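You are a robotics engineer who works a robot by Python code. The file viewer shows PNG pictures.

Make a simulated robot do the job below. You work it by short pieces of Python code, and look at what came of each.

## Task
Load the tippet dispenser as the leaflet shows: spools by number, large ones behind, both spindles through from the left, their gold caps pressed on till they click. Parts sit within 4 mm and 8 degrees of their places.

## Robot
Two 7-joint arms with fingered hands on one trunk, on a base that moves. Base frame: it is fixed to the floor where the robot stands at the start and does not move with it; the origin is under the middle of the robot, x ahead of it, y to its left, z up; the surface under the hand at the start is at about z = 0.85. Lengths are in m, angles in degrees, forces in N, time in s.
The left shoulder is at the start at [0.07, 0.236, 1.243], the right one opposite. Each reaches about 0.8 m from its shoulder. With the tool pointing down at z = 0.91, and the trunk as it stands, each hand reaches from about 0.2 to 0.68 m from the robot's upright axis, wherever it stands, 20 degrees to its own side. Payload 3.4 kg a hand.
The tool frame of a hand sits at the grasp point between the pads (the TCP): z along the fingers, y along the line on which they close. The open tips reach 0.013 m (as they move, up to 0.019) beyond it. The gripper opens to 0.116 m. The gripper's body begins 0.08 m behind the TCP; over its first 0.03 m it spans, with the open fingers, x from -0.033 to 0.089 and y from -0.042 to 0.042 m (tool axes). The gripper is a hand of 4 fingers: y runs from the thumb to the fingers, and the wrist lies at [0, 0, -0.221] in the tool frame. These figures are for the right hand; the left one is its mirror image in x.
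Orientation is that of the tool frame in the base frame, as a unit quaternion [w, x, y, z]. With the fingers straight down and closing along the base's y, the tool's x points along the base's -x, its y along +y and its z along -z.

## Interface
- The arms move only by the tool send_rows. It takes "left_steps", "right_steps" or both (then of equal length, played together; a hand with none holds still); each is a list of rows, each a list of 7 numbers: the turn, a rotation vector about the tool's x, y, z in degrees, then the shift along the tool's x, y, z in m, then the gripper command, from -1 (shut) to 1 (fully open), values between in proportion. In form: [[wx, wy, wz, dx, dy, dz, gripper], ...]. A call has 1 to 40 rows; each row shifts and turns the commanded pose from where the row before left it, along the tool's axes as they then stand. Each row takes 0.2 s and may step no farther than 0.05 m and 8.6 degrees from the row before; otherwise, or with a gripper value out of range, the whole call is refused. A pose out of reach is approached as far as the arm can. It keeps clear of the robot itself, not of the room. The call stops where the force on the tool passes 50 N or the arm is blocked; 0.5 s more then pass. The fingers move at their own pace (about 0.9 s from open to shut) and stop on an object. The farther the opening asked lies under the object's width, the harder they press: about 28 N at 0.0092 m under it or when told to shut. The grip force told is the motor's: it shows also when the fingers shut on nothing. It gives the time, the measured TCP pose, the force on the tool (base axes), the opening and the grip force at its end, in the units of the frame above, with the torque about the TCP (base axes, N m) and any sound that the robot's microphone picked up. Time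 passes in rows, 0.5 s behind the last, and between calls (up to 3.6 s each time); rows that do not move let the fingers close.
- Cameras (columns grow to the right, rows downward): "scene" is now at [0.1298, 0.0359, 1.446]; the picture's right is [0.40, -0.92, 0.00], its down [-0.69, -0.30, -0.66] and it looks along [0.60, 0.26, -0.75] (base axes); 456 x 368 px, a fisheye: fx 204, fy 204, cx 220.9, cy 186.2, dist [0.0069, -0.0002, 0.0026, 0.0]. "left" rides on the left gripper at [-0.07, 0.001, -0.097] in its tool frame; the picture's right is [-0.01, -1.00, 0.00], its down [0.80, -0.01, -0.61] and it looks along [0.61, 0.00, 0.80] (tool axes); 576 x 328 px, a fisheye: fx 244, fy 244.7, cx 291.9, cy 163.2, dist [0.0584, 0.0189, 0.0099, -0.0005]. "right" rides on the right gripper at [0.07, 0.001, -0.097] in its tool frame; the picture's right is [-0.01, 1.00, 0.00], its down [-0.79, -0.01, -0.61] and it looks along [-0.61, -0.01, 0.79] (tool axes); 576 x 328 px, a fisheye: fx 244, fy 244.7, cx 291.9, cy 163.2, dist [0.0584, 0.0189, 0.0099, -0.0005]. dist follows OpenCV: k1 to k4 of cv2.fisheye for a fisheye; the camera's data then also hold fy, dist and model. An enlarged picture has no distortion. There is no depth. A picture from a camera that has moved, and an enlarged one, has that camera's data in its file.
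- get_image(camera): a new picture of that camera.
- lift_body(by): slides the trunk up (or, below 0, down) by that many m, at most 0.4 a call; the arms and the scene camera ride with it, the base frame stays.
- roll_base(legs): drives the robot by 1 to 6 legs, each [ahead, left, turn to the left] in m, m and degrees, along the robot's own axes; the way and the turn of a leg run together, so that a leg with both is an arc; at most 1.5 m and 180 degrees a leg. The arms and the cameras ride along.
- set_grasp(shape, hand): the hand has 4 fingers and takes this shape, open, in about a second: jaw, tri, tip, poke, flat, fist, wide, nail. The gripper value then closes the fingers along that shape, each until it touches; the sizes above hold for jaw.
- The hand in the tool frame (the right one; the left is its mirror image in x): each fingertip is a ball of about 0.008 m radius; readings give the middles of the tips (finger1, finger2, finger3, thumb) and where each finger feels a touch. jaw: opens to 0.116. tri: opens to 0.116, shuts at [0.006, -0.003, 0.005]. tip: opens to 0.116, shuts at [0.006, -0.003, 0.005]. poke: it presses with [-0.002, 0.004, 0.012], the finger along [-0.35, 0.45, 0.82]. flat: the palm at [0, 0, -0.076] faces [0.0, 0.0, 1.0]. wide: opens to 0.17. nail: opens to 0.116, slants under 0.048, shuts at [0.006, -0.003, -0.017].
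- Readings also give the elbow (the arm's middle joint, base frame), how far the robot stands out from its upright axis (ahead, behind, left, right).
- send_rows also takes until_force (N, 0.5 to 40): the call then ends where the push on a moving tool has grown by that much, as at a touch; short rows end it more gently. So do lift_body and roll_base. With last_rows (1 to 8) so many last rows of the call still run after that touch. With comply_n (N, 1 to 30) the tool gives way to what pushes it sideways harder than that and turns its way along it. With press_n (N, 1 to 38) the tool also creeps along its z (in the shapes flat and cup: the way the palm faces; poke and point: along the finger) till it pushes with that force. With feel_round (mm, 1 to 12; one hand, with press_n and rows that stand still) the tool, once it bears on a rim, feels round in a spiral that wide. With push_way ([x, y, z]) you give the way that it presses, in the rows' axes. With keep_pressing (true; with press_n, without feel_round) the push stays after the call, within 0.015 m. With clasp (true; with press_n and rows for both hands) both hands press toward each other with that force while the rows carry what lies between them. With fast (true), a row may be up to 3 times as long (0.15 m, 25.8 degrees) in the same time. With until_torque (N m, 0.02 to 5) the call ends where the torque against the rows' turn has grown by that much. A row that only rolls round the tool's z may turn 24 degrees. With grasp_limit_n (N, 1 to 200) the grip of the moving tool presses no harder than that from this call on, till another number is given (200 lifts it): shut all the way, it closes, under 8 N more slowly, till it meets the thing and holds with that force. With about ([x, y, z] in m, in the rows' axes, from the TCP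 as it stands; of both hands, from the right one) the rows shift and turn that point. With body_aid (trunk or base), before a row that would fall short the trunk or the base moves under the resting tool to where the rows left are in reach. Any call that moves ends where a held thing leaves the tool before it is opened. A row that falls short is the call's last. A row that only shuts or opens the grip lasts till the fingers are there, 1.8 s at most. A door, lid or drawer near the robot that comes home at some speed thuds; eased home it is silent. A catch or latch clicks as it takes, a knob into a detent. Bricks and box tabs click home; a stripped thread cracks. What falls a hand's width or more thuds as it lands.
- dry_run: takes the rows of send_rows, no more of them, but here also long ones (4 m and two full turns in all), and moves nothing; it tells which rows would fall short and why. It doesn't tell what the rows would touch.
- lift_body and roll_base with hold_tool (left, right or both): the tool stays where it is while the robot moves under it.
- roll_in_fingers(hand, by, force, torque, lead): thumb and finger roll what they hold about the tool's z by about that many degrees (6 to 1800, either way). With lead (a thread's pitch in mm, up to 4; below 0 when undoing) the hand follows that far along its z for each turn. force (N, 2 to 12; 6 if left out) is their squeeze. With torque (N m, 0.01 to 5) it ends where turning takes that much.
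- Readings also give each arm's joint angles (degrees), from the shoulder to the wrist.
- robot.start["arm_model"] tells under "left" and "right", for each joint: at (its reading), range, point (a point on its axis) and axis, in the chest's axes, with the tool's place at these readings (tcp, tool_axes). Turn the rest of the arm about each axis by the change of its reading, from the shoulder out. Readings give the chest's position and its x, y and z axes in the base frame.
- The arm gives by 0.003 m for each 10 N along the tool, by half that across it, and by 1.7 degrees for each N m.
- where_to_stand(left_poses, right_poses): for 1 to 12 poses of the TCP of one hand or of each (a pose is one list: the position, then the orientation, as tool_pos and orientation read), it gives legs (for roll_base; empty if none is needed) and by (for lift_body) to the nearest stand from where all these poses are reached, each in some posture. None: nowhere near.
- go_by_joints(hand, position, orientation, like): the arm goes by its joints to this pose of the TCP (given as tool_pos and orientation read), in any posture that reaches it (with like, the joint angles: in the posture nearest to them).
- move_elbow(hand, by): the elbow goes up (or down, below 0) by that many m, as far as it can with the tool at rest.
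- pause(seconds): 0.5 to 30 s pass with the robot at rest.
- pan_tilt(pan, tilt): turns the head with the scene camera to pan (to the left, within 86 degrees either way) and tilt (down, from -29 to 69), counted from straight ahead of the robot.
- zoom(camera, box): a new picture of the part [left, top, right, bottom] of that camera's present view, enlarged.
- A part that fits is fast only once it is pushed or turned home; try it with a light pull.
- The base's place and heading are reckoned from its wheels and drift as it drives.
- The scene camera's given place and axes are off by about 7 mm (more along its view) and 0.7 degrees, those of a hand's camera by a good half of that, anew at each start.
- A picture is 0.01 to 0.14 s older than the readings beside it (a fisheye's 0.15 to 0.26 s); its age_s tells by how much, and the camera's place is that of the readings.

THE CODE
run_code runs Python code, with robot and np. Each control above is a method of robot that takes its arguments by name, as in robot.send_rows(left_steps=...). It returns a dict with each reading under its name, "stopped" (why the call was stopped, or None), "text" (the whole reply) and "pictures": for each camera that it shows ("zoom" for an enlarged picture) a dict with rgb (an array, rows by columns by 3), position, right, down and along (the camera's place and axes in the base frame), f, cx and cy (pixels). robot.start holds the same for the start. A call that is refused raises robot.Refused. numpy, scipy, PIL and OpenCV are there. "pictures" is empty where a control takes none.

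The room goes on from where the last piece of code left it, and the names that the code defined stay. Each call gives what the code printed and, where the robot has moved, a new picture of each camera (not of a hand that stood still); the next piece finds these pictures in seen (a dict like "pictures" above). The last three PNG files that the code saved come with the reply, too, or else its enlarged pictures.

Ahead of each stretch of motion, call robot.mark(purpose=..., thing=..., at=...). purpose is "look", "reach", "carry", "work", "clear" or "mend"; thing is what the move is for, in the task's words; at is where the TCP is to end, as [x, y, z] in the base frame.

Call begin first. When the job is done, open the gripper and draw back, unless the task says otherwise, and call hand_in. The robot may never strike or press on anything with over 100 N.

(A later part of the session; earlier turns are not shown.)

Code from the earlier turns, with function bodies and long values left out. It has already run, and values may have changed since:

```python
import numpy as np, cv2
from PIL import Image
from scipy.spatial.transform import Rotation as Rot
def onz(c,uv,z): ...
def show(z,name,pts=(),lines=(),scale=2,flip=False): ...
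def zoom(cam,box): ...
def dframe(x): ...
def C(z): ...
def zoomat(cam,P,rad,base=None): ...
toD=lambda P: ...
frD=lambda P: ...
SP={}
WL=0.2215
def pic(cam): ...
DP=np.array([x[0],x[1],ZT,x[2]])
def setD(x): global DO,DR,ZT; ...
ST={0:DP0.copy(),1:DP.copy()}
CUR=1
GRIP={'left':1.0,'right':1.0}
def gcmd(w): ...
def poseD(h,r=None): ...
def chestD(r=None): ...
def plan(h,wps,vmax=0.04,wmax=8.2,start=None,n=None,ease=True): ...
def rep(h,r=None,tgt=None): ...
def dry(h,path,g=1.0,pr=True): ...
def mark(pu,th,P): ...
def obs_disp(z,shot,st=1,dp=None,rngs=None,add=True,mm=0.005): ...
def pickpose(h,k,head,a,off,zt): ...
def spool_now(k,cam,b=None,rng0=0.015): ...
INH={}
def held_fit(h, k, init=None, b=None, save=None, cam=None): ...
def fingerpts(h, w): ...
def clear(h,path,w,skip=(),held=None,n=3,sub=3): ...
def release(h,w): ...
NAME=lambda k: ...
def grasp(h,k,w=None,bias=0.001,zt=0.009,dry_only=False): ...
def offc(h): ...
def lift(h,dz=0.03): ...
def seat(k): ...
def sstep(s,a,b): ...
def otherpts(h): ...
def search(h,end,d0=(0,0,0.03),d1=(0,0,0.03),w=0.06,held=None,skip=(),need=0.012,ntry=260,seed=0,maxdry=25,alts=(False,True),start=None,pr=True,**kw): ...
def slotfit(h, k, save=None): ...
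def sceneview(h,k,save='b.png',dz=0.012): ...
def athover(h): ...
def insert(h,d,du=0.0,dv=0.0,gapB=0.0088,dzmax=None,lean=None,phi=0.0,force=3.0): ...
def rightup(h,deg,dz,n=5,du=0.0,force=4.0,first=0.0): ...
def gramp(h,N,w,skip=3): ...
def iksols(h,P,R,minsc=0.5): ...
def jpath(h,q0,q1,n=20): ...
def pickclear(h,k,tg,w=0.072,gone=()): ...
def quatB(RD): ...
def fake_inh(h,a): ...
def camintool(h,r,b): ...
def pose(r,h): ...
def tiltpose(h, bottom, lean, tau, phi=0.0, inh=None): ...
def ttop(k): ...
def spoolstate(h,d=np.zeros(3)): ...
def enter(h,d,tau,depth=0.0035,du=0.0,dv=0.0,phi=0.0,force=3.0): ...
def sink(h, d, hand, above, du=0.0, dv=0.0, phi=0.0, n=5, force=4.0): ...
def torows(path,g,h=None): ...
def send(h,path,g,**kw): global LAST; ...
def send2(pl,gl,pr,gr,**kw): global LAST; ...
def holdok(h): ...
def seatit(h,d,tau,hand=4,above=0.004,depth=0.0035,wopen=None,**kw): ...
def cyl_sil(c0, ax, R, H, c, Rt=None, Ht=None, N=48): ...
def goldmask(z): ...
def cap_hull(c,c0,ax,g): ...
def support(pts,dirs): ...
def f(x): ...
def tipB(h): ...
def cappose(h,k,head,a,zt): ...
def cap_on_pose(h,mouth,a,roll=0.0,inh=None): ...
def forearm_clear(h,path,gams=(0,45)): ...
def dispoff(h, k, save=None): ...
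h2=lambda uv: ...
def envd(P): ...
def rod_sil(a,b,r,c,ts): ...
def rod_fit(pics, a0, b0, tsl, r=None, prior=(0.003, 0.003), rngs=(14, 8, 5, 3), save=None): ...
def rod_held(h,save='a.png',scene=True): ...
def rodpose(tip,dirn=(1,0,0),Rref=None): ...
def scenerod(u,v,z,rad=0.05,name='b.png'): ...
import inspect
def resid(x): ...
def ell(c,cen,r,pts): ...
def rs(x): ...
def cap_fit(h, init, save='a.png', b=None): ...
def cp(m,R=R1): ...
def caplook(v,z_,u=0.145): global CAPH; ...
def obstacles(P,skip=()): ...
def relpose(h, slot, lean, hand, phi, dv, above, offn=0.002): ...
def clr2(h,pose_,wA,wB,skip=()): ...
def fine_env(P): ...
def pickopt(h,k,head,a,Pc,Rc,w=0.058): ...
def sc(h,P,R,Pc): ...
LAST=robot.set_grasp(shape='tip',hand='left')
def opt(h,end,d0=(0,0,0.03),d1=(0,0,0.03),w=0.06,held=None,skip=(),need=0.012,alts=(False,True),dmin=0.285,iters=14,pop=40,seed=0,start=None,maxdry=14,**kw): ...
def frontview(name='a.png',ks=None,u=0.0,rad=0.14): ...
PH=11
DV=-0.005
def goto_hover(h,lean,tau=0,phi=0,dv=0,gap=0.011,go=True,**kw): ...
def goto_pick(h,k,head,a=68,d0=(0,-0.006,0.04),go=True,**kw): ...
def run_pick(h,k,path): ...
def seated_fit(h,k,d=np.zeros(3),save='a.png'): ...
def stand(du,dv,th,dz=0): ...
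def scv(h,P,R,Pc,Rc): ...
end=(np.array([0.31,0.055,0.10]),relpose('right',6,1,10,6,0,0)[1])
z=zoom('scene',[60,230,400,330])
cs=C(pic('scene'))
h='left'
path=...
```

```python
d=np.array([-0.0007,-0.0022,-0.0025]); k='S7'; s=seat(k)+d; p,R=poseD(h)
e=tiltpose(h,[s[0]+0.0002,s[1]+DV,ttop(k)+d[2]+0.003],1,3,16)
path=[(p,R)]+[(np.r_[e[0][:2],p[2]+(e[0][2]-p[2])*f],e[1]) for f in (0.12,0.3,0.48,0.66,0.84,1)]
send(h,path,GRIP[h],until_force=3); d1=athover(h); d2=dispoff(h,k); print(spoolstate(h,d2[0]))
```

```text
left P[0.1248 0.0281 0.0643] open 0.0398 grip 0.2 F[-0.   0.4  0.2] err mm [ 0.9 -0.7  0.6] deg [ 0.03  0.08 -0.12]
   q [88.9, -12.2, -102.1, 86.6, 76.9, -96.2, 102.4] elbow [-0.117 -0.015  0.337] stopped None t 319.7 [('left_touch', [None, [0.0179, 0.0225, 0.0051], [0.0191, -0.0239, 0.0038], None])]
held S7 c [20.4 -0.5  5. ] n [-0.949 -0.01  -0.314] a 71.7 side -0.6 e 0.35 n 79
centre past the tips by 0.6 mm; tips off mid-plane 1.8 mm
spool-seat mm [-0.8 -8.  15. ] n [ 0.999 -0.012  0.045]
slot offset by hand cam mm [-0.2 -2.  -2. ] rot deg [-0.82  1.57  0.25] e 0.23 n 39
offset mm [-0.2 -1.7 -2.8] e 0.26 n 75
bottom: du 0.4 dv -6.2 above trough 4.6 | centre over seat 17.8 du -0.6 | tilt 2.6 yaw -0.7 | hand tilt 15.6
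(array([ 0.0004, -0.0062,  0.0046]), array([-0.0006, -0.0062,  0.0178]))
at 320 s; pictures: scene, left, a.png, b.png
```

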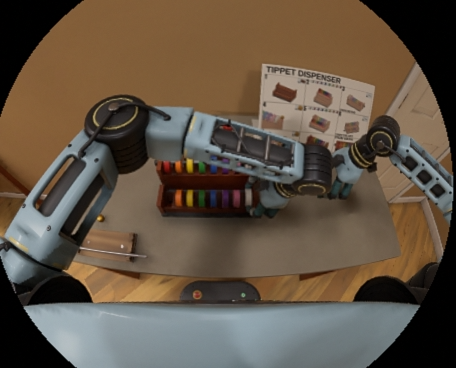

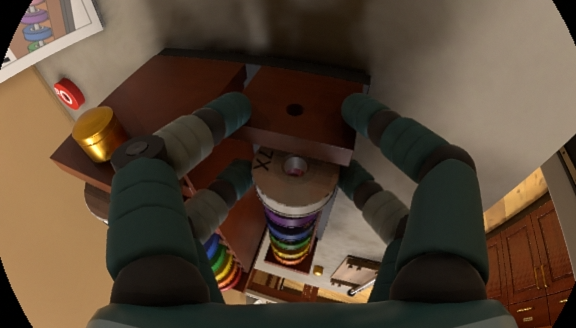

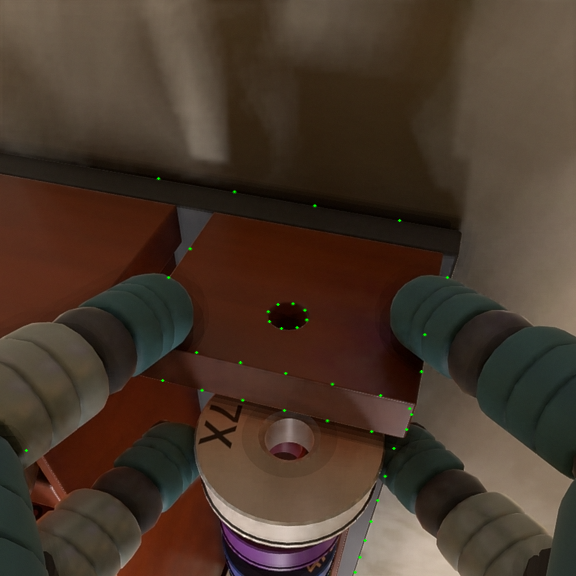

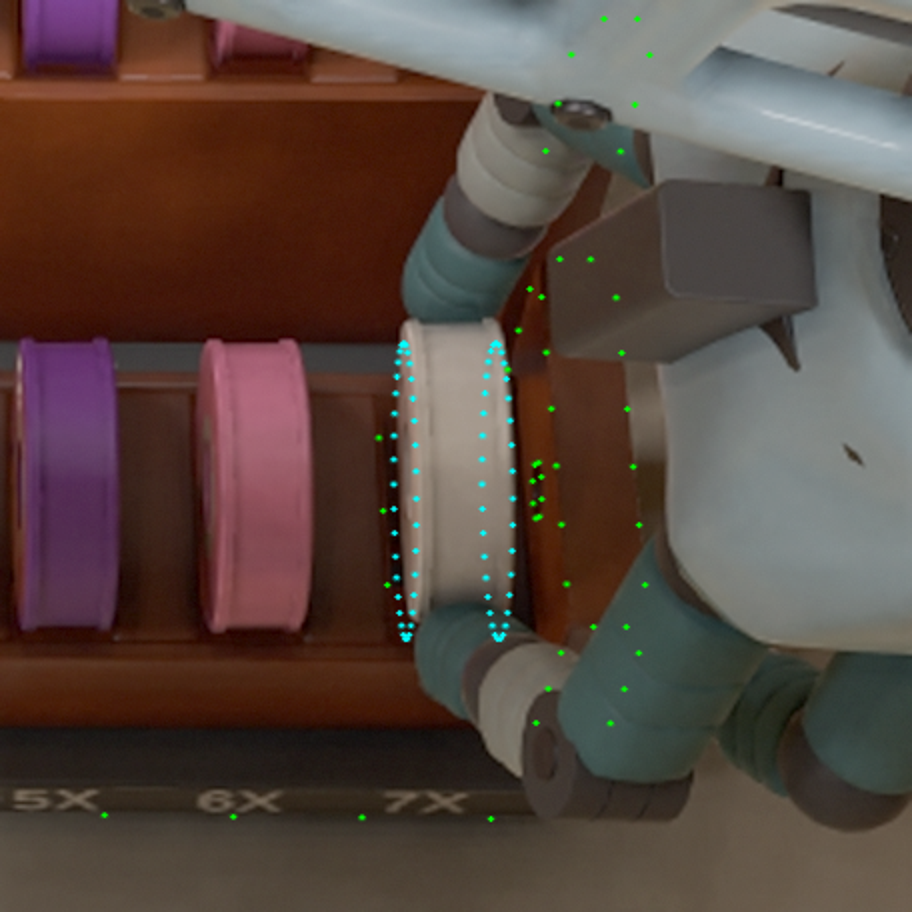

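```python
p,R=poseD(h); dp=np.array([-0.0002,0.0015,-0.0112])
send(h,[(p+dp*f,R) for f in (0,0.35,0.7,1)],GRIP[h],until_force=3)
INH[h]=held_fit(h,k); offc(h); dd,n_,e_=dispoff(h,k); b,c_=spoolstate(h,dd)
if c_[2]<0.0095 and abs(b[0])<0.002: release(h,0.052); dd,n_,e_=dispoff(h,k); seated_fit(h,k,dd,'c.png')
z=zoomat('scene',frD(seat('S7')),0.05,pic('scene')); show(C(z),'b.png')
```

```text
left P[0.1242 0.0313 0.0536] open 0.0387 grip 0.1 F[-0.5  0.8  1.1] err mm [-0.5  1.7  0.5] deg [ 0.03  0.06 -0.04]
   q [87.8, -12.5, -103.2, 85.7, 75.9, -95.3, 102.2] elbow [-0.118 -0.016  0.333] stopped None t 320.7 [('left_touch', [None, [0.0185, 0.0228, 0.0062], [0.019, -0.0237, 0.0051], None])]
held S7 c [20.5 -0.6  6.5] n [-0.938 -0.04  -0.345] a 69.8 side -2.3 e 0.50 n 41
centre past the tips by 0.8 mm; tips off mid-plane 1.7 mm
offset mm [-1.3  0.4 -3.9] e 0.20 n 71
bottom: du 0.8 dv -4.9 above trough -6.3 | centre over seat 6.8 du -0.7 | tilt 3.9 yaw -2.9 | hand tilt 15.6
left P[0.1242 0.0312 0.0534] open 0.0512 grip 0.1 F[ 0.2 -0.1  0.6] err mm [ 0.  -0.1 -0.2] deg [-0.01 -0.05 -0.01]
   q [87.8, -12.5, -103.2, 85.7, 75.9, -95.2, 102.3] elbow [-0.118 -0.016  0.333] stopped None t 321.5 []
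offset mm [-0.8  0.1 -1.5] e 0.14 n 75
held S7 c [20.7  0.4  9.3] n [-0.982 -0.021 -0.186] a 79.3 side -1.2 e 0.29 n 32
rest - seat mm [-2.2 -3.   2. ] tilt -4.8 yaw 0.7
at 322 s; pictures: scene, left, c.png, b.png
```

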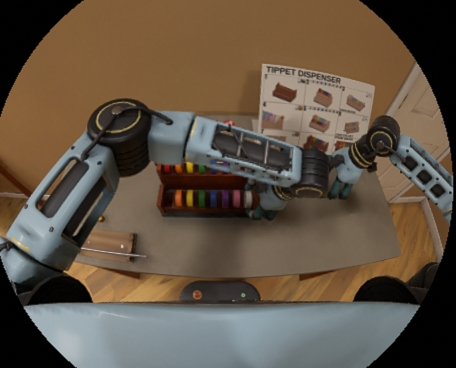

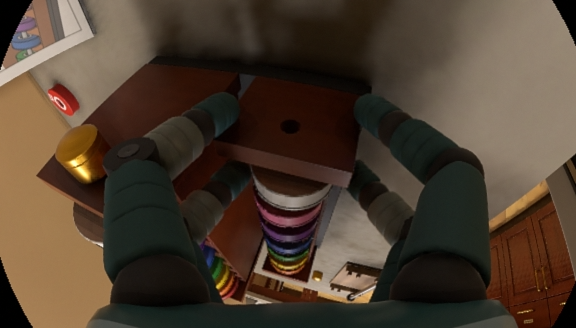

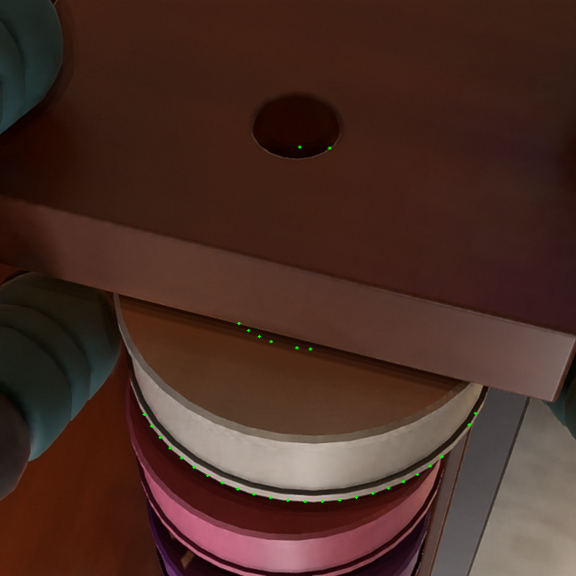

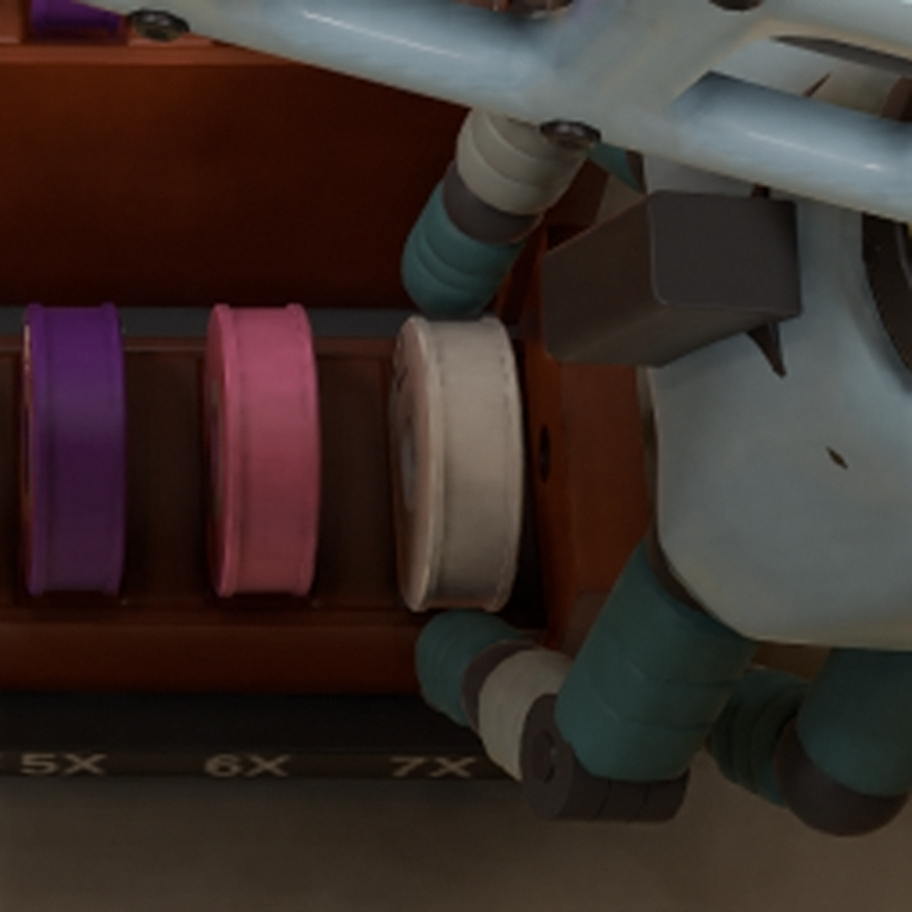

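```python
h='left'; HS0=-66; tg=pickpose(h,'S0',HS0,68,0,0.0135); pre=(tg[0]+[0,-0.07,0.075],tg[1])
print(clear(h,[pre],0.058),forearm_clear(h,[pre]))
path=opt(h,pre,d0=(0,-0.004,0.045),d1=(0,-0.002,0.002),w=0.056,vmax=0.045,wmax=8.3,slow_start=0.02,alts=(False,))
if path: print([p.round(3).tolist() for p,R in path],forearm_clear(h,path).round(3))
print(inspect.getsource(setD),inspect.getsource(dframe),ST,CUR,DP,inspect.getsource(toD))
```

```text
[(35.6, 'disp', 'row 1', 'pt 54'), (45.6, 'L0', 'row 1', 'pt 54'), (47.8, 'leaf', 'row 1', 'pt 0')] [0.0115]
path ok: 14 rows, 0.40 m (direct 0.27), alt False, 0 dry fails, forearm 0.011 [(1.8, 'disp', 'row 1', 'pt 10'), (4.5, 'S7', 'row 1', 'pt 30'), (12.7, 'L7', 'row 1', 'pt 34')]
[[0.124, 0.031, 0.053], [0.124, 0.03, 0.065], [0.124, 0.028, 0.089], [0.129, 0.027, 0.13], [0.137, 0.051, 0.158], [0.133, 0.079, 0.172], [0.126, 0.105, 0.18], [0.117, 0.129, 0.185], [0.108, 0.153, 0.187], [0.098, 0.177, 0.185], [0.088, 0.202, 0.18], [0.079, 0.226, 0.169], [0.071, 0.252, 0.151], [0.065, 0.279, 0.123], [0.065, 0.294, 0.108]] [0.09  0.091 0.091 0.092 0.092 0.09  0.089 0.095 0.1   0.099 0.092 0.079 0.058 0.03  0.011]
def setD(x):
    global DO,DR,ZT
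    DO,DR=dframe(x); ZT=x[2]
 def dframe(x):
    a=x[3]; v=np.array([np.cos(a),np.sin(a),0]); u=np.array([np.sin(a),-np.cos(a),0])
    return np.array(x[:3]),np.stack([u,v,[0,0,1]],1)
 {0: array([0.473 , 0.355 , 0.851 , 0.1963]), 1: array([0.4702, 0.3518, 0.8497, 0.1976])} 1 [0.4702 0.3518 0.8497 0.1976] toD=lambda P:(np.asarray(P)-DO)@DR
at 322 s; pictures: scene
```

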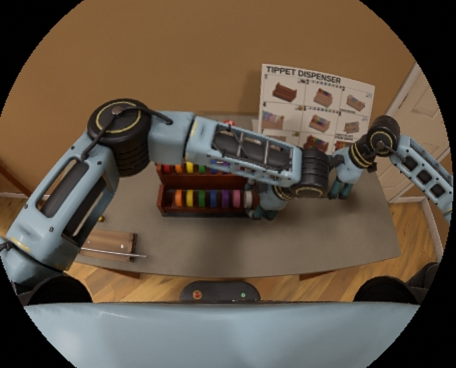

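```python
pre=(tg[0]+[0,-0.07,0.09],tg[1])
path=opt(h,pre,d0=(0,-0.004,0.045),d1=(0,-0.002,0.002),w=0.056,vmax=0.045,wmax=8.3,slow_start=0.02,alts=(False,))
if path:
    mark('reach',NAME('S0'),tg[0]); g=np.full(len(path)-1,GRIP[h]); g[5:]=gcmd(0.058); send(h,path,g)
    W=poseD(h)[0]-poseD(h)[1][:,2]*WL; E=toD(LAST['left_elbow']); print('forearm',(fine_env(np.linspace(W,E,10))-0.05).round(3))
    frontview('a.png',ks=['S5','S6','S7'],u=0.07,rad=0.07)
```

```text
path ok: 14 rows, 0.39 m (direct 0.28), alt False, 0 dry fails, forearm 0.025 [(1.8, 'disp', 'row 1', 'pt 10'), (4.5, 'S7', 'row 1', 'pt 30'), (12.7, 'L7', 'row 1', 'pt 34')]
left P[0.0622 0.2921 0.1237] open 0.0576 grip 0.0 F[0.1 0.6 0.1] err mm [-2.3 -2.   1. ] deg [ 0.03 -0.1   0.21]
   q [58.5, 25.4, -63.8, 70.1, 108.8, -35.0, 35.4] elbow [-0.295 -0.05   0.22 ] stopped None t 324.9 []
forearm [0.053 0.044 0.047 0.056 0.067 0.081 0.101 0.125 0.151 0.151]
at 325 s; pictures: scene, left, a.png
```

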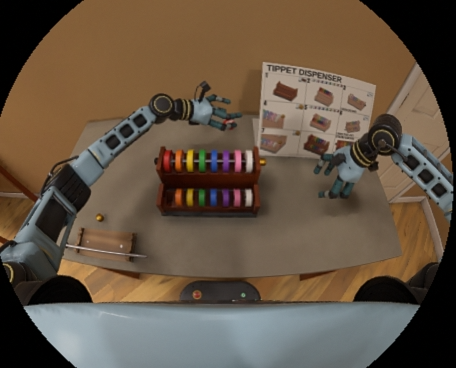

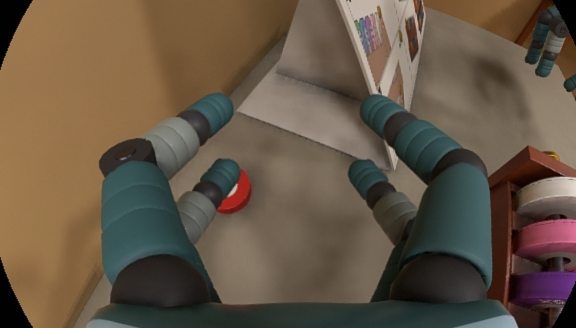

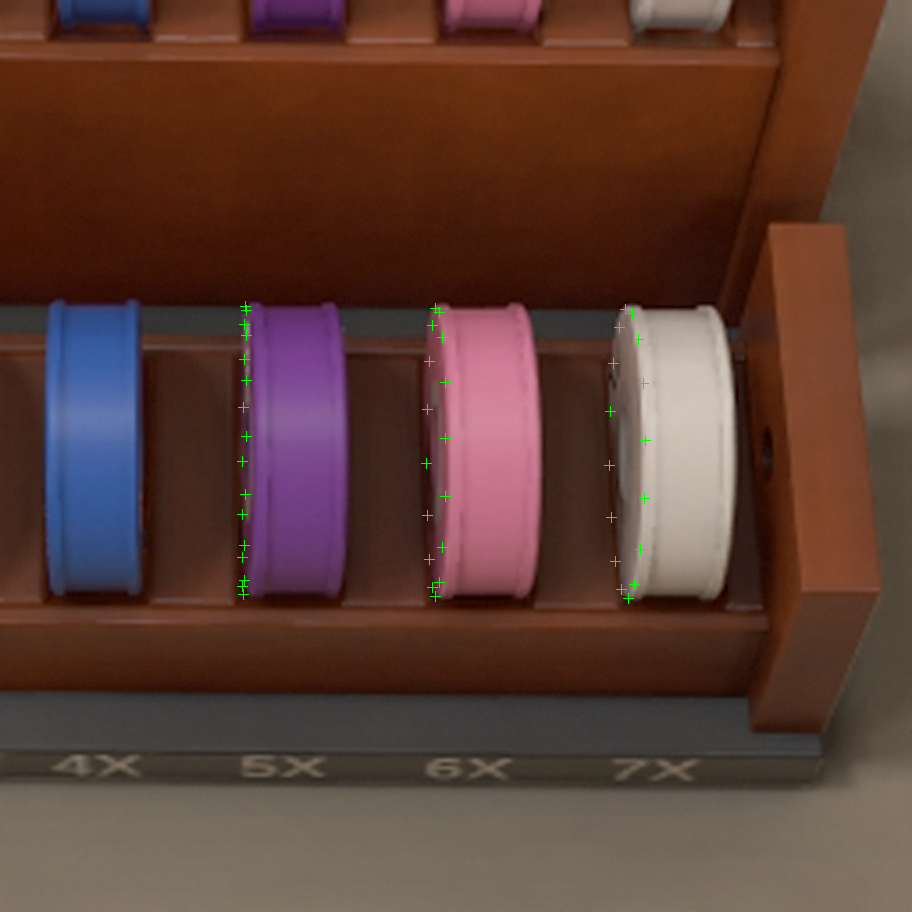

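```python
def scenefit(dp=None,mm=0.005,save=None):
    dp=DP if dp is None else dp; o,Rd=dframe(dp); b=pic('scene')
    z=zoomat('scene',o+Rd@[0,0.08,0.06],0.17,b); x,e,n,im=obs_disp(z,'x',dp=dp,add=False,mm=mm)
    if save: Image.fromarray(im).resize((912,912)).save(save)
    return x,e,n
X_ref=scenefit(); print(X_ref)
def reloc(save='a.png'):
    global DP
    dp=DP.copy(); b=pic('scene')
    for it,mm in enumerate((0.014,0.004,0.002)):
        o,Rd=dframe(dp); z=zoomat('scene',o+Rd@[0,0.08,0.06],0.17,b); x,e,n,im=obs_disp(z,'x',dp=dp,add=False,mm=mm); x=x-X_ref[0]
        # keep the table's height: slide along the line of sight
        cen=np.array([0,0.08,0.06]); los=cen-(C(z)['position']-o)@Rd; t=x[:3]-los*x[2]/los[2]; yaw=x[5]*10
        c_new=o+Rd@(cen+t); dp=dp.copy(); dp[3]+=yaw; dp[:2]=(c_new-dframe(dp)[1]@cen)[:2]; print(x.round(4),round(e,2),n,dp)
    DP=dp; setD(DP); Image.fromarray(im).resize((912,912)).save(save)
mark('reach',NAME('S0'),tg[0])
LAST=robot.roll_base(legs=[[0.07,0,0]]); print(LAST['stopped'],LAST['robot x, y, heading'],LAST.get('heard'))
reloc(); rep('left'); rep('right'); print(chestD())
```

```text
(array([-0.0001, -0.0004,  0.0004,  0.0002,  0.    ,  0.0001]), 0.17554947700179124, 124)
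None [0.2062, 0.2617, 11.4] None
[-0.0001 -0.0021  0.0006 -0.     -0.     -0.0001] 0.19 127 [0.4683 0.3516 0.8497 0.1967]
[-0.     -0.0004  0.0007  0.     -0.     -0.    ] 0.23 128 [0.4683 0.3517 0.8497 0.1967]
[ 0.0001 -0.0003  0.0008  0.0001 -0.      0.    ] 0.23 128 [0.4683 0.3517 0.8497 0.1968]
left P[0.0612 0.3626 0.1221] open 0.0576 grip 0.0 F[-0.5  0.1  0.6]
   q [58.5, 25.4, -63.9, 70.1, 108.7, -35.0, 35.5] elbow [-0.298  0.017  0.218] stopped None t 326.7 []
right P[0.3096 0.1218 0.1033] open 0.0522 grip 0.0 F[ 0.1  0.4 -0.5]
   q [69.8, 82.2, -72.9, 126.8, -91.0, 77.9, 44.1] elbow [ 0.536 -0.136  0.328] stopped None t 326.7 []
(array([ 0.0365, -0.2716,  0.3432]), array([[-0.0051, -1.    ,  0.0008],
       [ 1.    , -0.0051,  0.0018],
       [-0.0018,  0.0008,  1.    ]]))
at 327 s; pictures: scene, right, left, a.png
```

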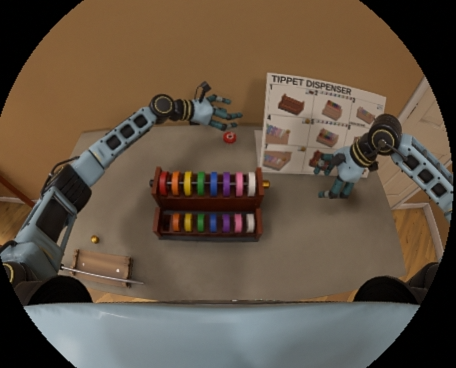

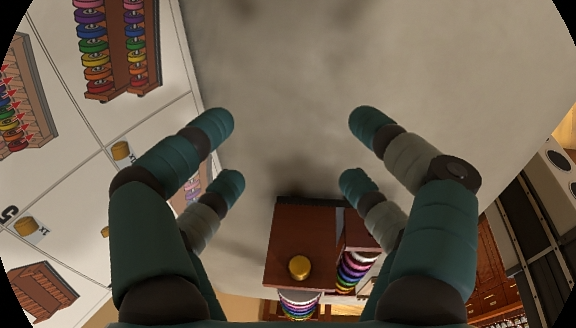

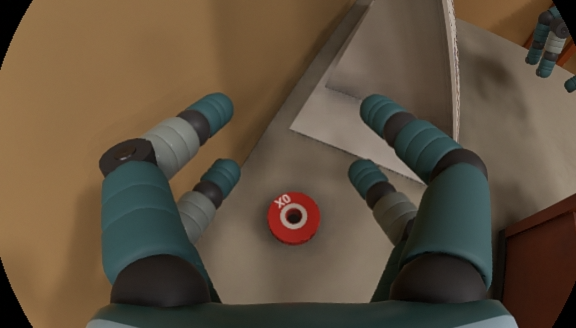

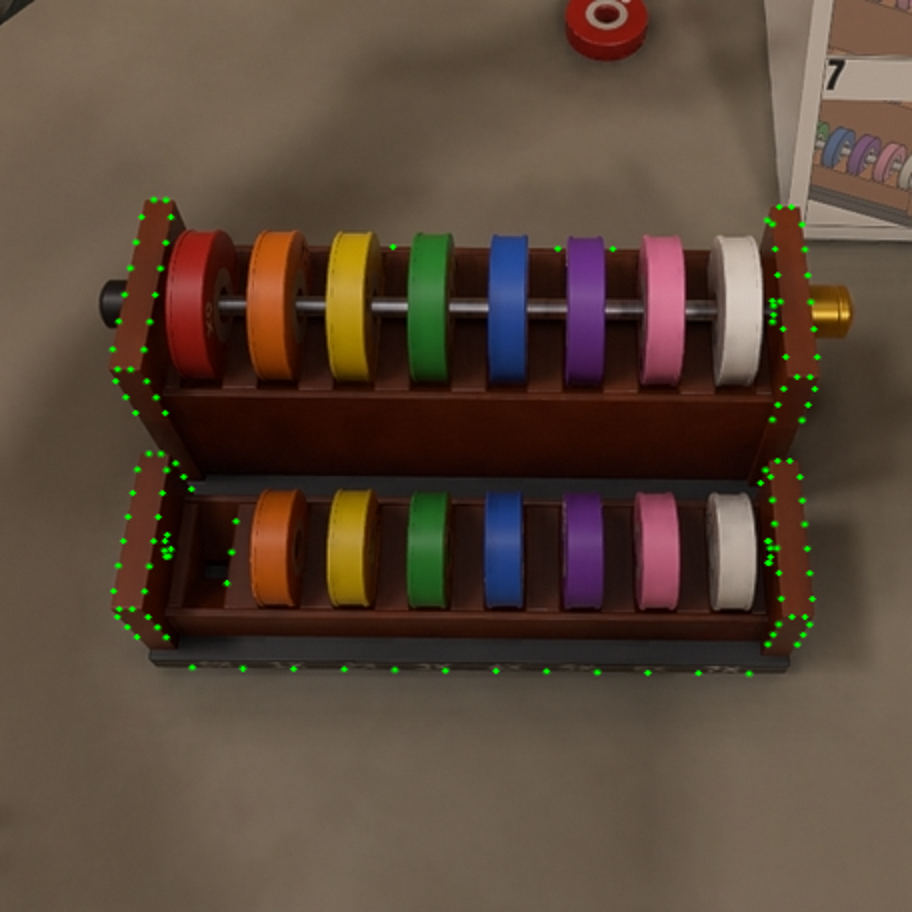

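```python
ST[2]=DP.copy(); CUR=2; h='left'
o=spool_now('S0','left'); print(o['P'],o['dz'],o['n']); SP['S0'][:2]=o['P'][:2]
tg=pickpose(h,'S0',HS0,68,0,0.0135); path=plan(h,[(tg[0]+[0,0,0.03],tg[1]),tg],vmax=0.03)
print(clear(h,path,0.058),forearm_clear(h,path).round(3))
if dry(h,path):
    mark('reach',NAME('S0'),tg[0]); send(h,path,GRIP[h])
    W=poseD(h)[0]-poseD(h)[1][:,2]*WL; E=toD(LAST['left_elbow']); print('forearm',(fine_env(np.linspace(W,E,10))-0.05).round(3))
    grasp(h,'S0',dry_only=True,bias=-0.0003,zt=0.009)
```

```text
[0.0631 0.3631 0.0138] 0.0022504786943576827 136
[(5.8, 'table', 'row 5', 'pt 20'), (6.4, 'S0', 'row 5', 'pt 20'), (39.8, 'wall', 'row 4', 'pt 10')] [ 0.033  0.025  0.012  0.    -0.009 -0.012]
dry left 5 rows: every row is in reach
left P[0.0648 0.3646 0.0322] open 0.0576 grip 0.1 F[ 0.5  0.1 -0.9] err mm [-1.2  0.1 -0.5] deg [ 0.02 -0.06 -0.21]
   q [49.7, 15.8, -56.9, 53.8, 113.3, -37.8, 14.5] elbow [-0.254  0.01   0.179] stopped None t 328.1 []
forearm [0.076 0.046 0.02  0.003 0.006 0.017 0.033 0.055 0.077 0.103]
seen [0.0617 0.3646 0.0138] map [0.0631 0.3631 0.014 ] dz -0.6 e 0.47 n 130
shift mm [-0.4  1.2 -4. ]
at 328 s; pictures: scene, left, 1264_zoom.png, 1269_zoom.png
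```

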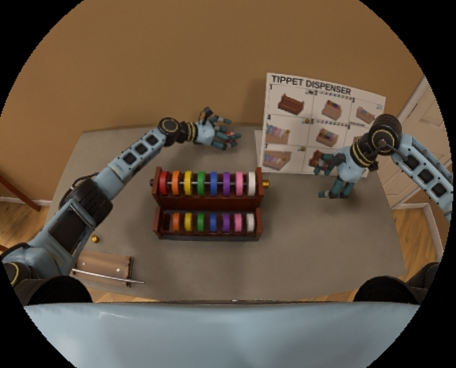

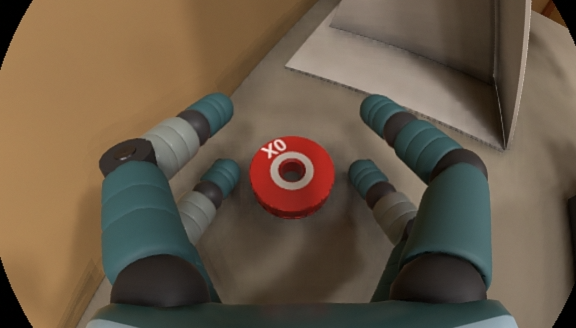

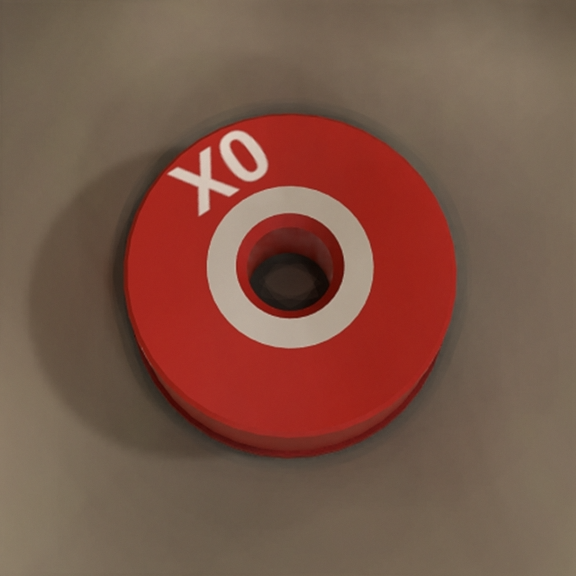

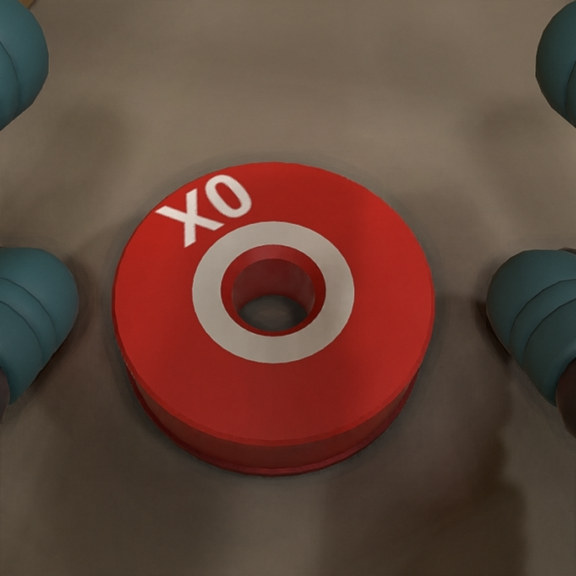

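```python
ok=grasp(h,'S0',bias=-0.0003,zt=0.0088)
if holdok(h):
    lift(h,0.03); print(holdok(h))
W=poseD(h)[0]-poseD(h)[1][:,2]*WL; E=toD(LAST['left_elbow']); print('forearm',(fine_env(np.linspace(W,E,10))-0.05).round(3)); print(scenefit())
```

```text
seen [0.0617 0.3646 0.0138] map [0.0631 0.3631 0.014 ] dz -0.6 e 0.47 n 128
shift mm [-0.4  1.2 -4.2]
left P[0.0633 0.3678 0.0274] open 0.0399 grip 0.0 F[0.4 0.1 1.5] err mm [-1.1  2.1 -0.6] deg [-0.04 -0.01  0.09]
   q [49.7, 14.9, -56.3, 51.9, 113.7, -38.3, 13.1] elbow [-0.249  0.011  0.18 ] stopped None t 330.0 [('left_touch', [None, [0.0214, 0.026, 0.0081], [0.0208, -0.0244, 0.008], None])]
held S0 c [20.  -0.8  5.3] n [-0.934 -0.002 -0.358] a 69.0 side -0.1 e 0.21 n 134
touch ok True [[-0.0192, 0.0266, 0.0049], [0.019, 0.0284, 0.0051], [0.0197, -0.0299, 0.0049], [-0.0185, -0.0282, 0.0051]]
centre past the tips by 0.1 mm; tips off mid-plane 0.8 mm
left P[0.064  0.3661 0.0589] open 0.0405 grip 0.0 F[-1.1 -0.5 -0.1] err mm [ 0.7 -1.8  1.5] deg [-0.01 -0.02  0.03]
   q [52.4, 18.9, -60.0, 58.7, 113.0, -36.4, 20.5] elbow [-0.267  0.014  0.193] stopped None t 331.1 [('left_touch', [None, [0.0188, 0.0231, 0.0042], [0.0175, -0.0212, 0.0056], None])]
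held S0 c [20.3 -0.7  5.2] n [-0.936 -0.001 -0.352] a 69.4 side -0.1 e 0.24 n 131
centre past the tips by -0.4 mm; tips off mid-plane 1.5 mm
True
forearm [0.08  0.052 0.03  0.019 0.024 0.036 0.051 0.072 0.093 0.118]
(array([ 0.0001,  0.0017,  0.0005, -0.    ,  0.0001,  0.0002]), 0.20087284428328075, 127)
at 331 s; pictures: scene, left, 1276_zoom.png, 1280_zoom.png, 1282_zoom.png
```

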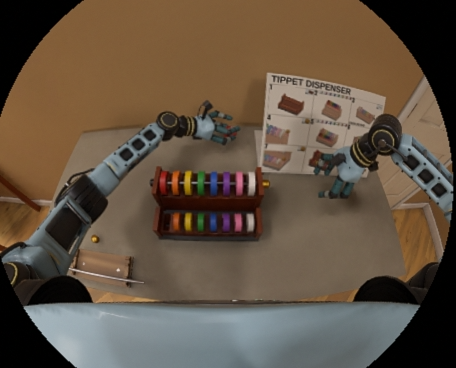

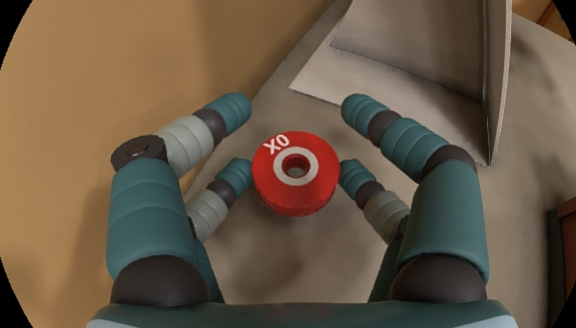

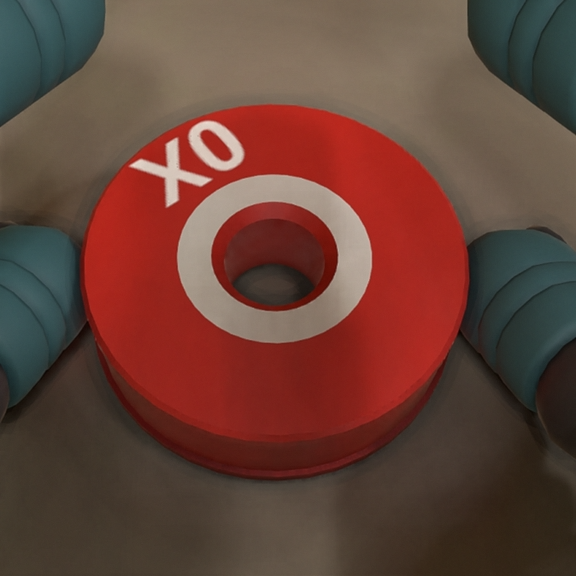

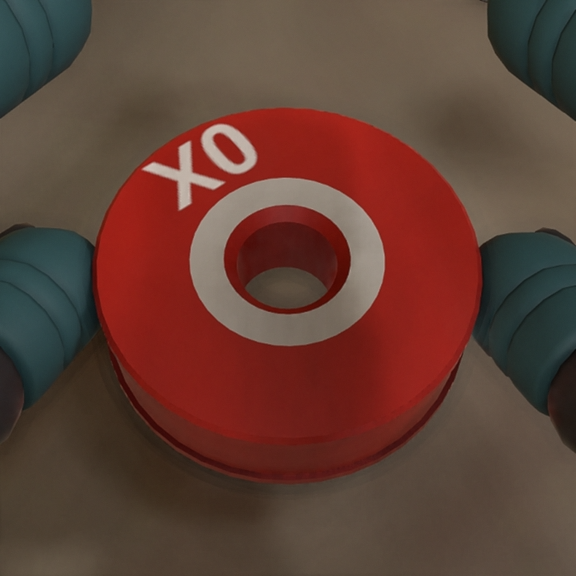

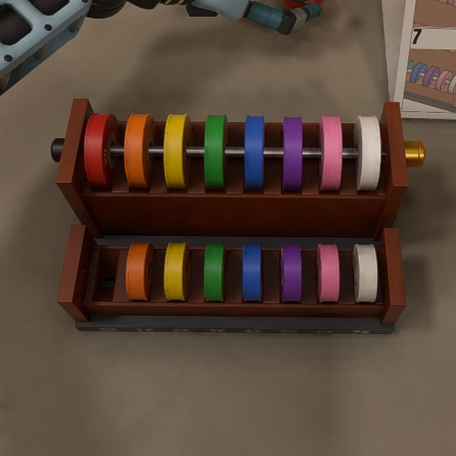

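```python
Pc,Rc=chestD(); p,R=poseD('left'); E0=toD(LAST['left_elbow'])
leg=np.array([-0.134,0.105,20.])
for mode in ('arc','line'):
    P_=[]
    for f in np.linspace(0,1,16):
        th=np.radians(leg[2])*f; half=th/2 if mode=='arc' else 0
        dB=Rot.from_rotvec([0,0,half]).apply([leg[0]*f,leg[1]*f,0])*(np.sinc(half/np.pi)); Rz=Rot.from_rotvec([0,0,th]).as_matrix()
        T=lambda X:Pc+Rc@dB*[1,1,0]+Rz@(X-Pc)
        P_.append((T(p),Rz@R)); 
    print(mode,P_[-1][0].round(3),T(Pc).round(3),clear('left',P_,0.043,held='S0'),T(E0).round(3))
mark('carry',NAME('S0'),seat('S0')+[-0.02,0,0.01])
LAST=robot.roll_base(legs=[leg.tolist()],hold_tool='right'); print(LAST['stopped'],LAST['robot x, y, heading'],LAST.get('heard'))
reloc(); ST[3]=DP.copy(); CUR=3; rep('left'); rep('right'); print(chestD())
INH['left']=held_fit('left','S0'); offc('left')
```

```text
arc [-0.235  0.187  0.059] [-0.042 -0.422  0.344] [(29.3, 'disp', 'row 11', 'pt 26'), (30.8, 'table', 'row 8', 'pt 71'), (44.3, 'ends', 'row 12', 'pt 6')] [-0.425 -0.258  0.193]
line [-0.26   0.202  0.059] [-0.067 -0.407  0.344] [(30.8, 'table', 'row 8', 'pt 71'), (41.2, 'disp', 'row 10', 'pt 26'), (46.7, 'wall', 'row 1', 'pt 16')] [-0.451 -0.242  0.193]
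None [0.0431, 0.3064, 31.9] None
[-0.0019  0.0039  0.0001  0.0003  0.0001  0.0004] 0.3 121 [0.4719 0.354  0.8497 0.2011]
[ 0.0002 -0.0004  0.0002  0.0004  0.0001  0.    ] 0.22 120 [0.4717 0.3537 0.8497 0.2014]
[-0.0001 -0.0002  0.0002  0.0003  0.0001 -0.0001] 0.25 120 [0.4717 0.3537 0.8497 0.2009]
left P[-0.2327  0.1836  0.0582] open 0.0401 grip 0.1 F[-0.1  0.5 -0.1]
   q [52.4, 18.8, -59.9, 58.5, 113.1, -36.6, 20.2] elbow [-0.423 -0.261  0.19 ] stopped None t 335.5 [('left_touch', [None, [0.0194, 0.0227, 0.0044], [0.018, -0.0223, 0.0047], None])]
right P[0.3127 0.1226 0.1016] open 0.0522 grip 0.0 F[-0.6  0.8  0.2]
   q [64.5, 100.0, -71.7, 98.0, -79.0, 74.0, 16.9] elbow [ 0.421 -0.197  0.361] stopped None t 335.5 [('left_touch', [None, [0.0194, 0.0227, 0.0044], [0.018, -0.0223, 0.0047], None])]
(array([-0.0411, -0.4238,  0.3425]), array([[-0.3475, -0.9377,  0.0004],
       [ 0.9377, -0.3475,  0.0026],
       [-0.0023,  0.0013,  1.    ]]))
held S0 c [20.2 -0.6  5.2] n [-0.936  0.003 -0.353] a 69.3 side 0.2 e 0.23 n 127
centre past the tips by -0.4 mm; tips off mid-plane 1.5 mm
at 336 s; pictures: scene, right, left, a.png
```

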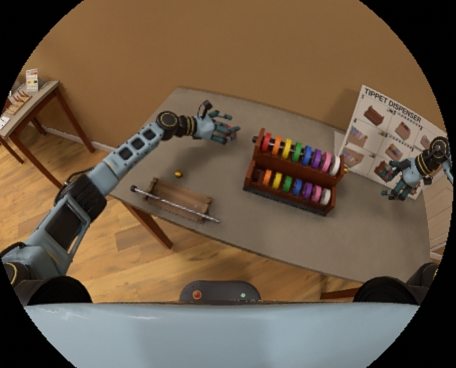

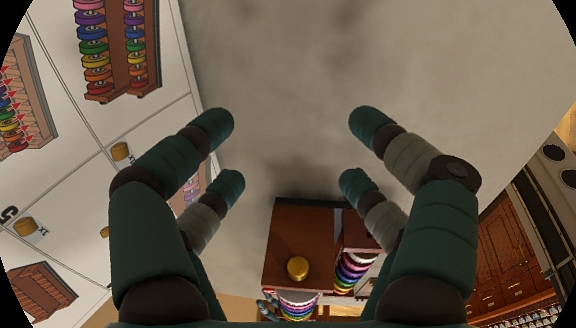

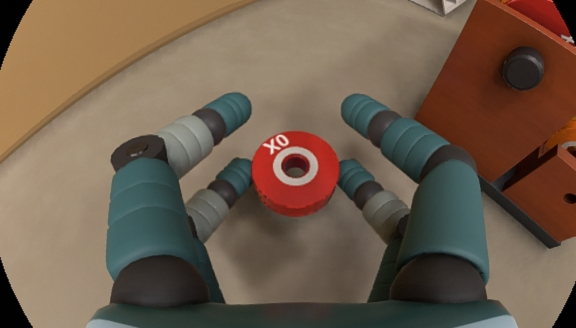

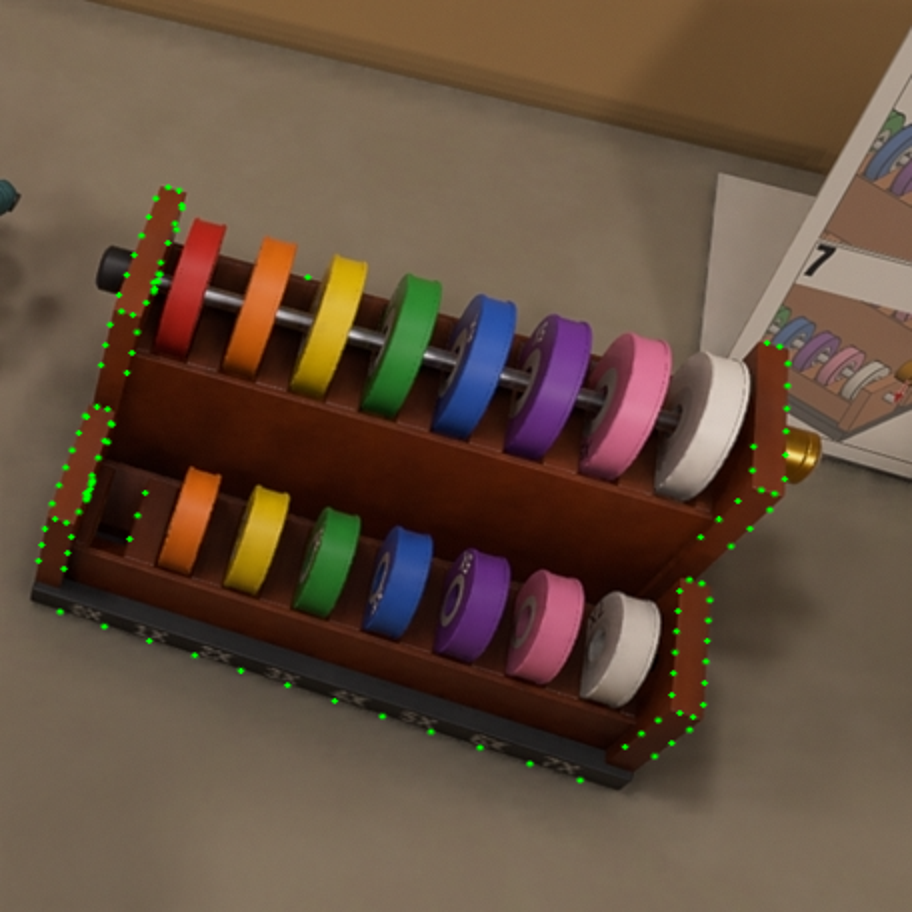

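```python
h='left'
print(clr2('left',relpose('left',0,-1,17,16,DV,0.007,0.0005),0.045,0.041,skip=('S0',))[:3])
d=goto_hover(h,-1,tau=3,phi=16,dv=DV,gap=0.033,d1=(0,-0.001,0.008))
```

```text
[(2.3, 'disp', 0), (15.7, 'L0', 25), (16.5, 'S1', 20)]
path ok: 31 rows, 0.26 m (direct 0.19), alt True, 14 dry fails, forearm 0.074 [(6.4, 'disp', 'row 31', 'pt 10'), (16.9, 'S1', 'row 31', 'pt 71'), (22.3, 'L0', 'row 31', 'pt 21')]
left P[-0.1249  0.0317  0.0937] open 0.0396 grip 0.0 F[ 0.5 -0.2  0.4] err mm [-0.5  1.4 -0.9] deg [-0.03  0.45 -0.27]
   q [84.3, 18.4, -91.0, 97.3, 80.2, -64.8, -124.2] elbow [-0.434 -0.213  0.316] stopped None t 342.3 [('left_touch', [None, [0.0191, 0.021, 0.0052], [0.0184, -0.0225, 0.0047], None])]
held S0 c [20.6 -0.7  6. ] n [-0.93   0.001 -0.368] a 68.4 side 0.1 e 0.39 n 118
centre past the tips by 0.3 mm; tips off mid-plane 1.8 mm
spool-seat mm [ 1.3 -3.5 44.5] n [-0.997  0.002  0.076]
slot offset by hand cam mm [-0.6  2.7 -0.4] rot deg [ 0.41 -1.08 -0.29] e 0.12 n 31
offset mm [ 0.8  2.9 -2.6] e 0.30 n 53
(array([ 0.0008,  0.0029, -0.0026]), 53, np.float64(0.3036797311827613))
bottom: du -0.4 dv -3.5 above trough 31.3 | centre over seat 44.5 du 1.3 | tilt 4.3 yaw 0.1 | hand tilt 17.4
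at 342 s; pictures: scene, left, a.png, b.png
```

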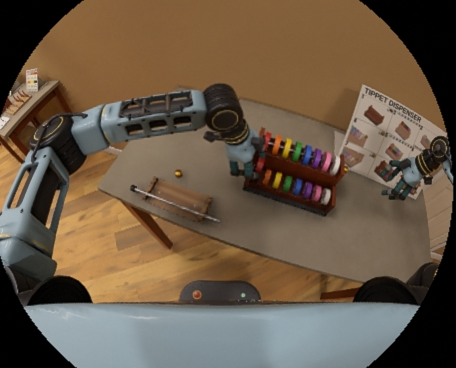

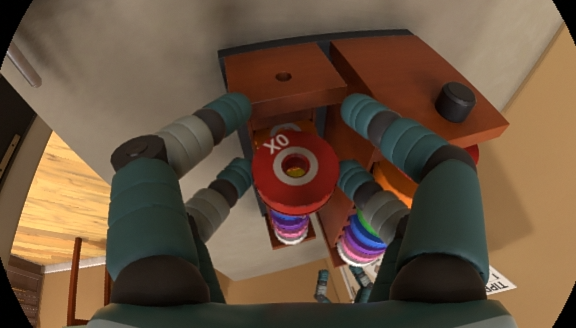

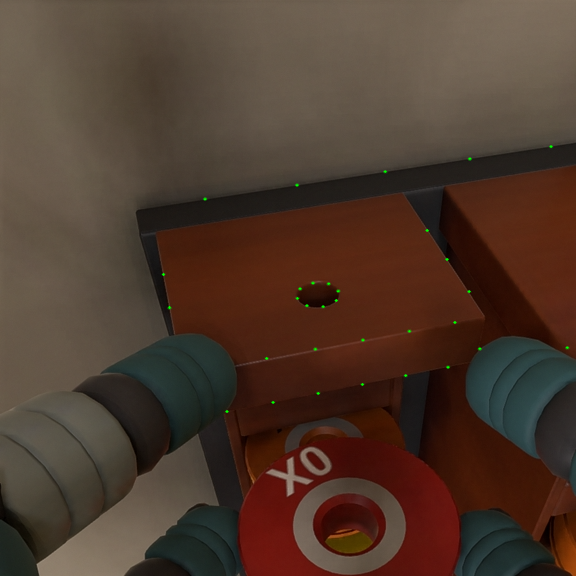

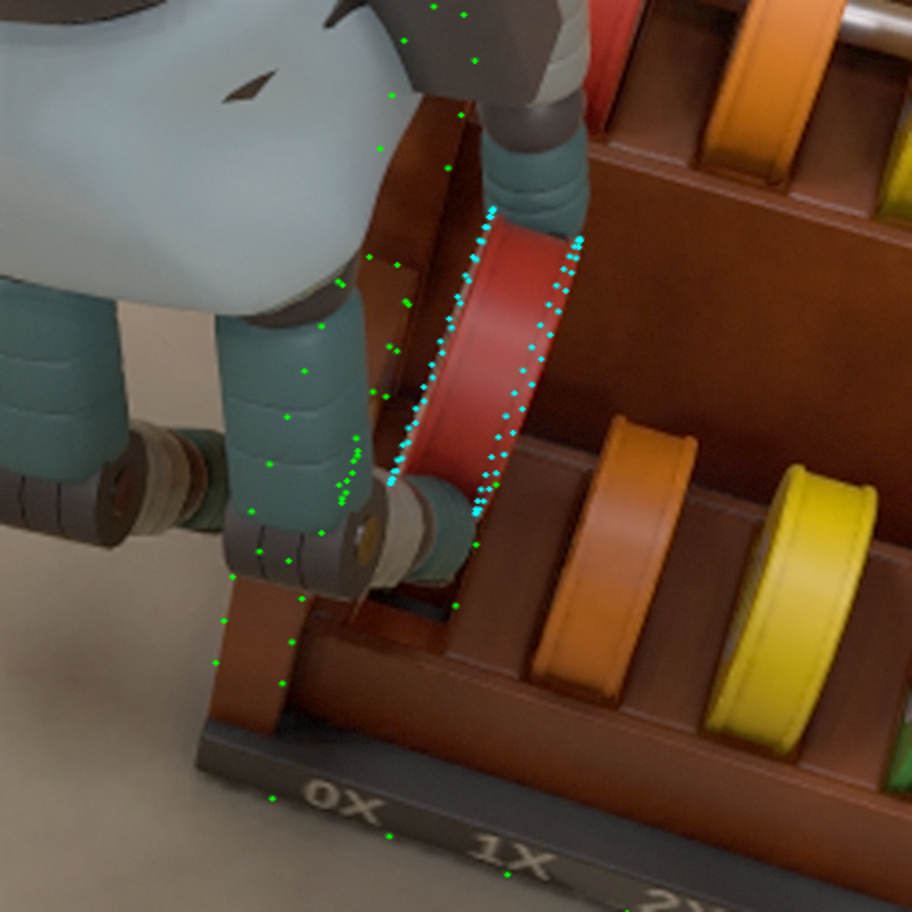

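```python
d=np.array([0.0002,0.0026,-0.0018]); k='S0'; s=seat(k)+d; p,R=poseD(h)
e=tiltpose(h,[s[0]-0.0002,s[1]+DV,ttop(k)+d[2]-0.0063],-1,4,16)
path=[(p,R)]+[(np.r_[e[0][:2],p[2]+(e[0][2]-p[2])*f],e[1]) for f in (0.1,0.23,0.36,0.49,0.62,0.75,0.88,1)]
send(h,path,GRIP[h],until_force=3)
INH[h]=held_fit(h,k); offc(h); dd,n_,e_=dispoff(h,k); b,c_=spoolstate(h,dd); sceneview(h,k,'a.png')
if c_[2]<0.0095 and abs(b[0])<0.0025: release(h,0.052)
z=zoomat('scene',frD(seat('S0')),0.05,pic('scene')); show(C(z),'b.png')
```

```text
left P[-0.1256  0.0336  0.0739] open 0.0406 grip 0.0 F[-0.1  0.8  0.2] err mm [-0.9  0.9 19.8] deg [ 0.26 -0.09  0.01]
   q [82.4, 18.3, -92.8, 96.3, 78.3, -62.0, -124.5] elbow [-0.435 -0.212  0.309] stopped stopped in row 6 (left hand): the force on the tool changed by as much as was asked; the commanded pose now lies on the row's line, as far along as the tool got t 344.1 [('left_touch', [None, [0.0193, 0.0225, 0.0042], [0.0187, -0.0228, 0.0054], [-0.0133, -0.0304, 0.0129]])]
held S0 c [20.8 -0.8  5.7] n [-0.925 -0.022 -0.379] a 67.7 side -1.2 e 0.32 n 105
centre past the tips by 0.6 mm; tips off mid-plane 2.4 mm
offset mm [ 0.   3.7 -1. ] e 0.25 n 58
bottom: du -1.3 dv -5.1 above trough 13.1 | centre over seat 26.2 du 0.7 | tilt 4.9 yaw 1.0 | hand tilt 17.8
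at 344 s; pictures: scene, left, a.png, b.png
```

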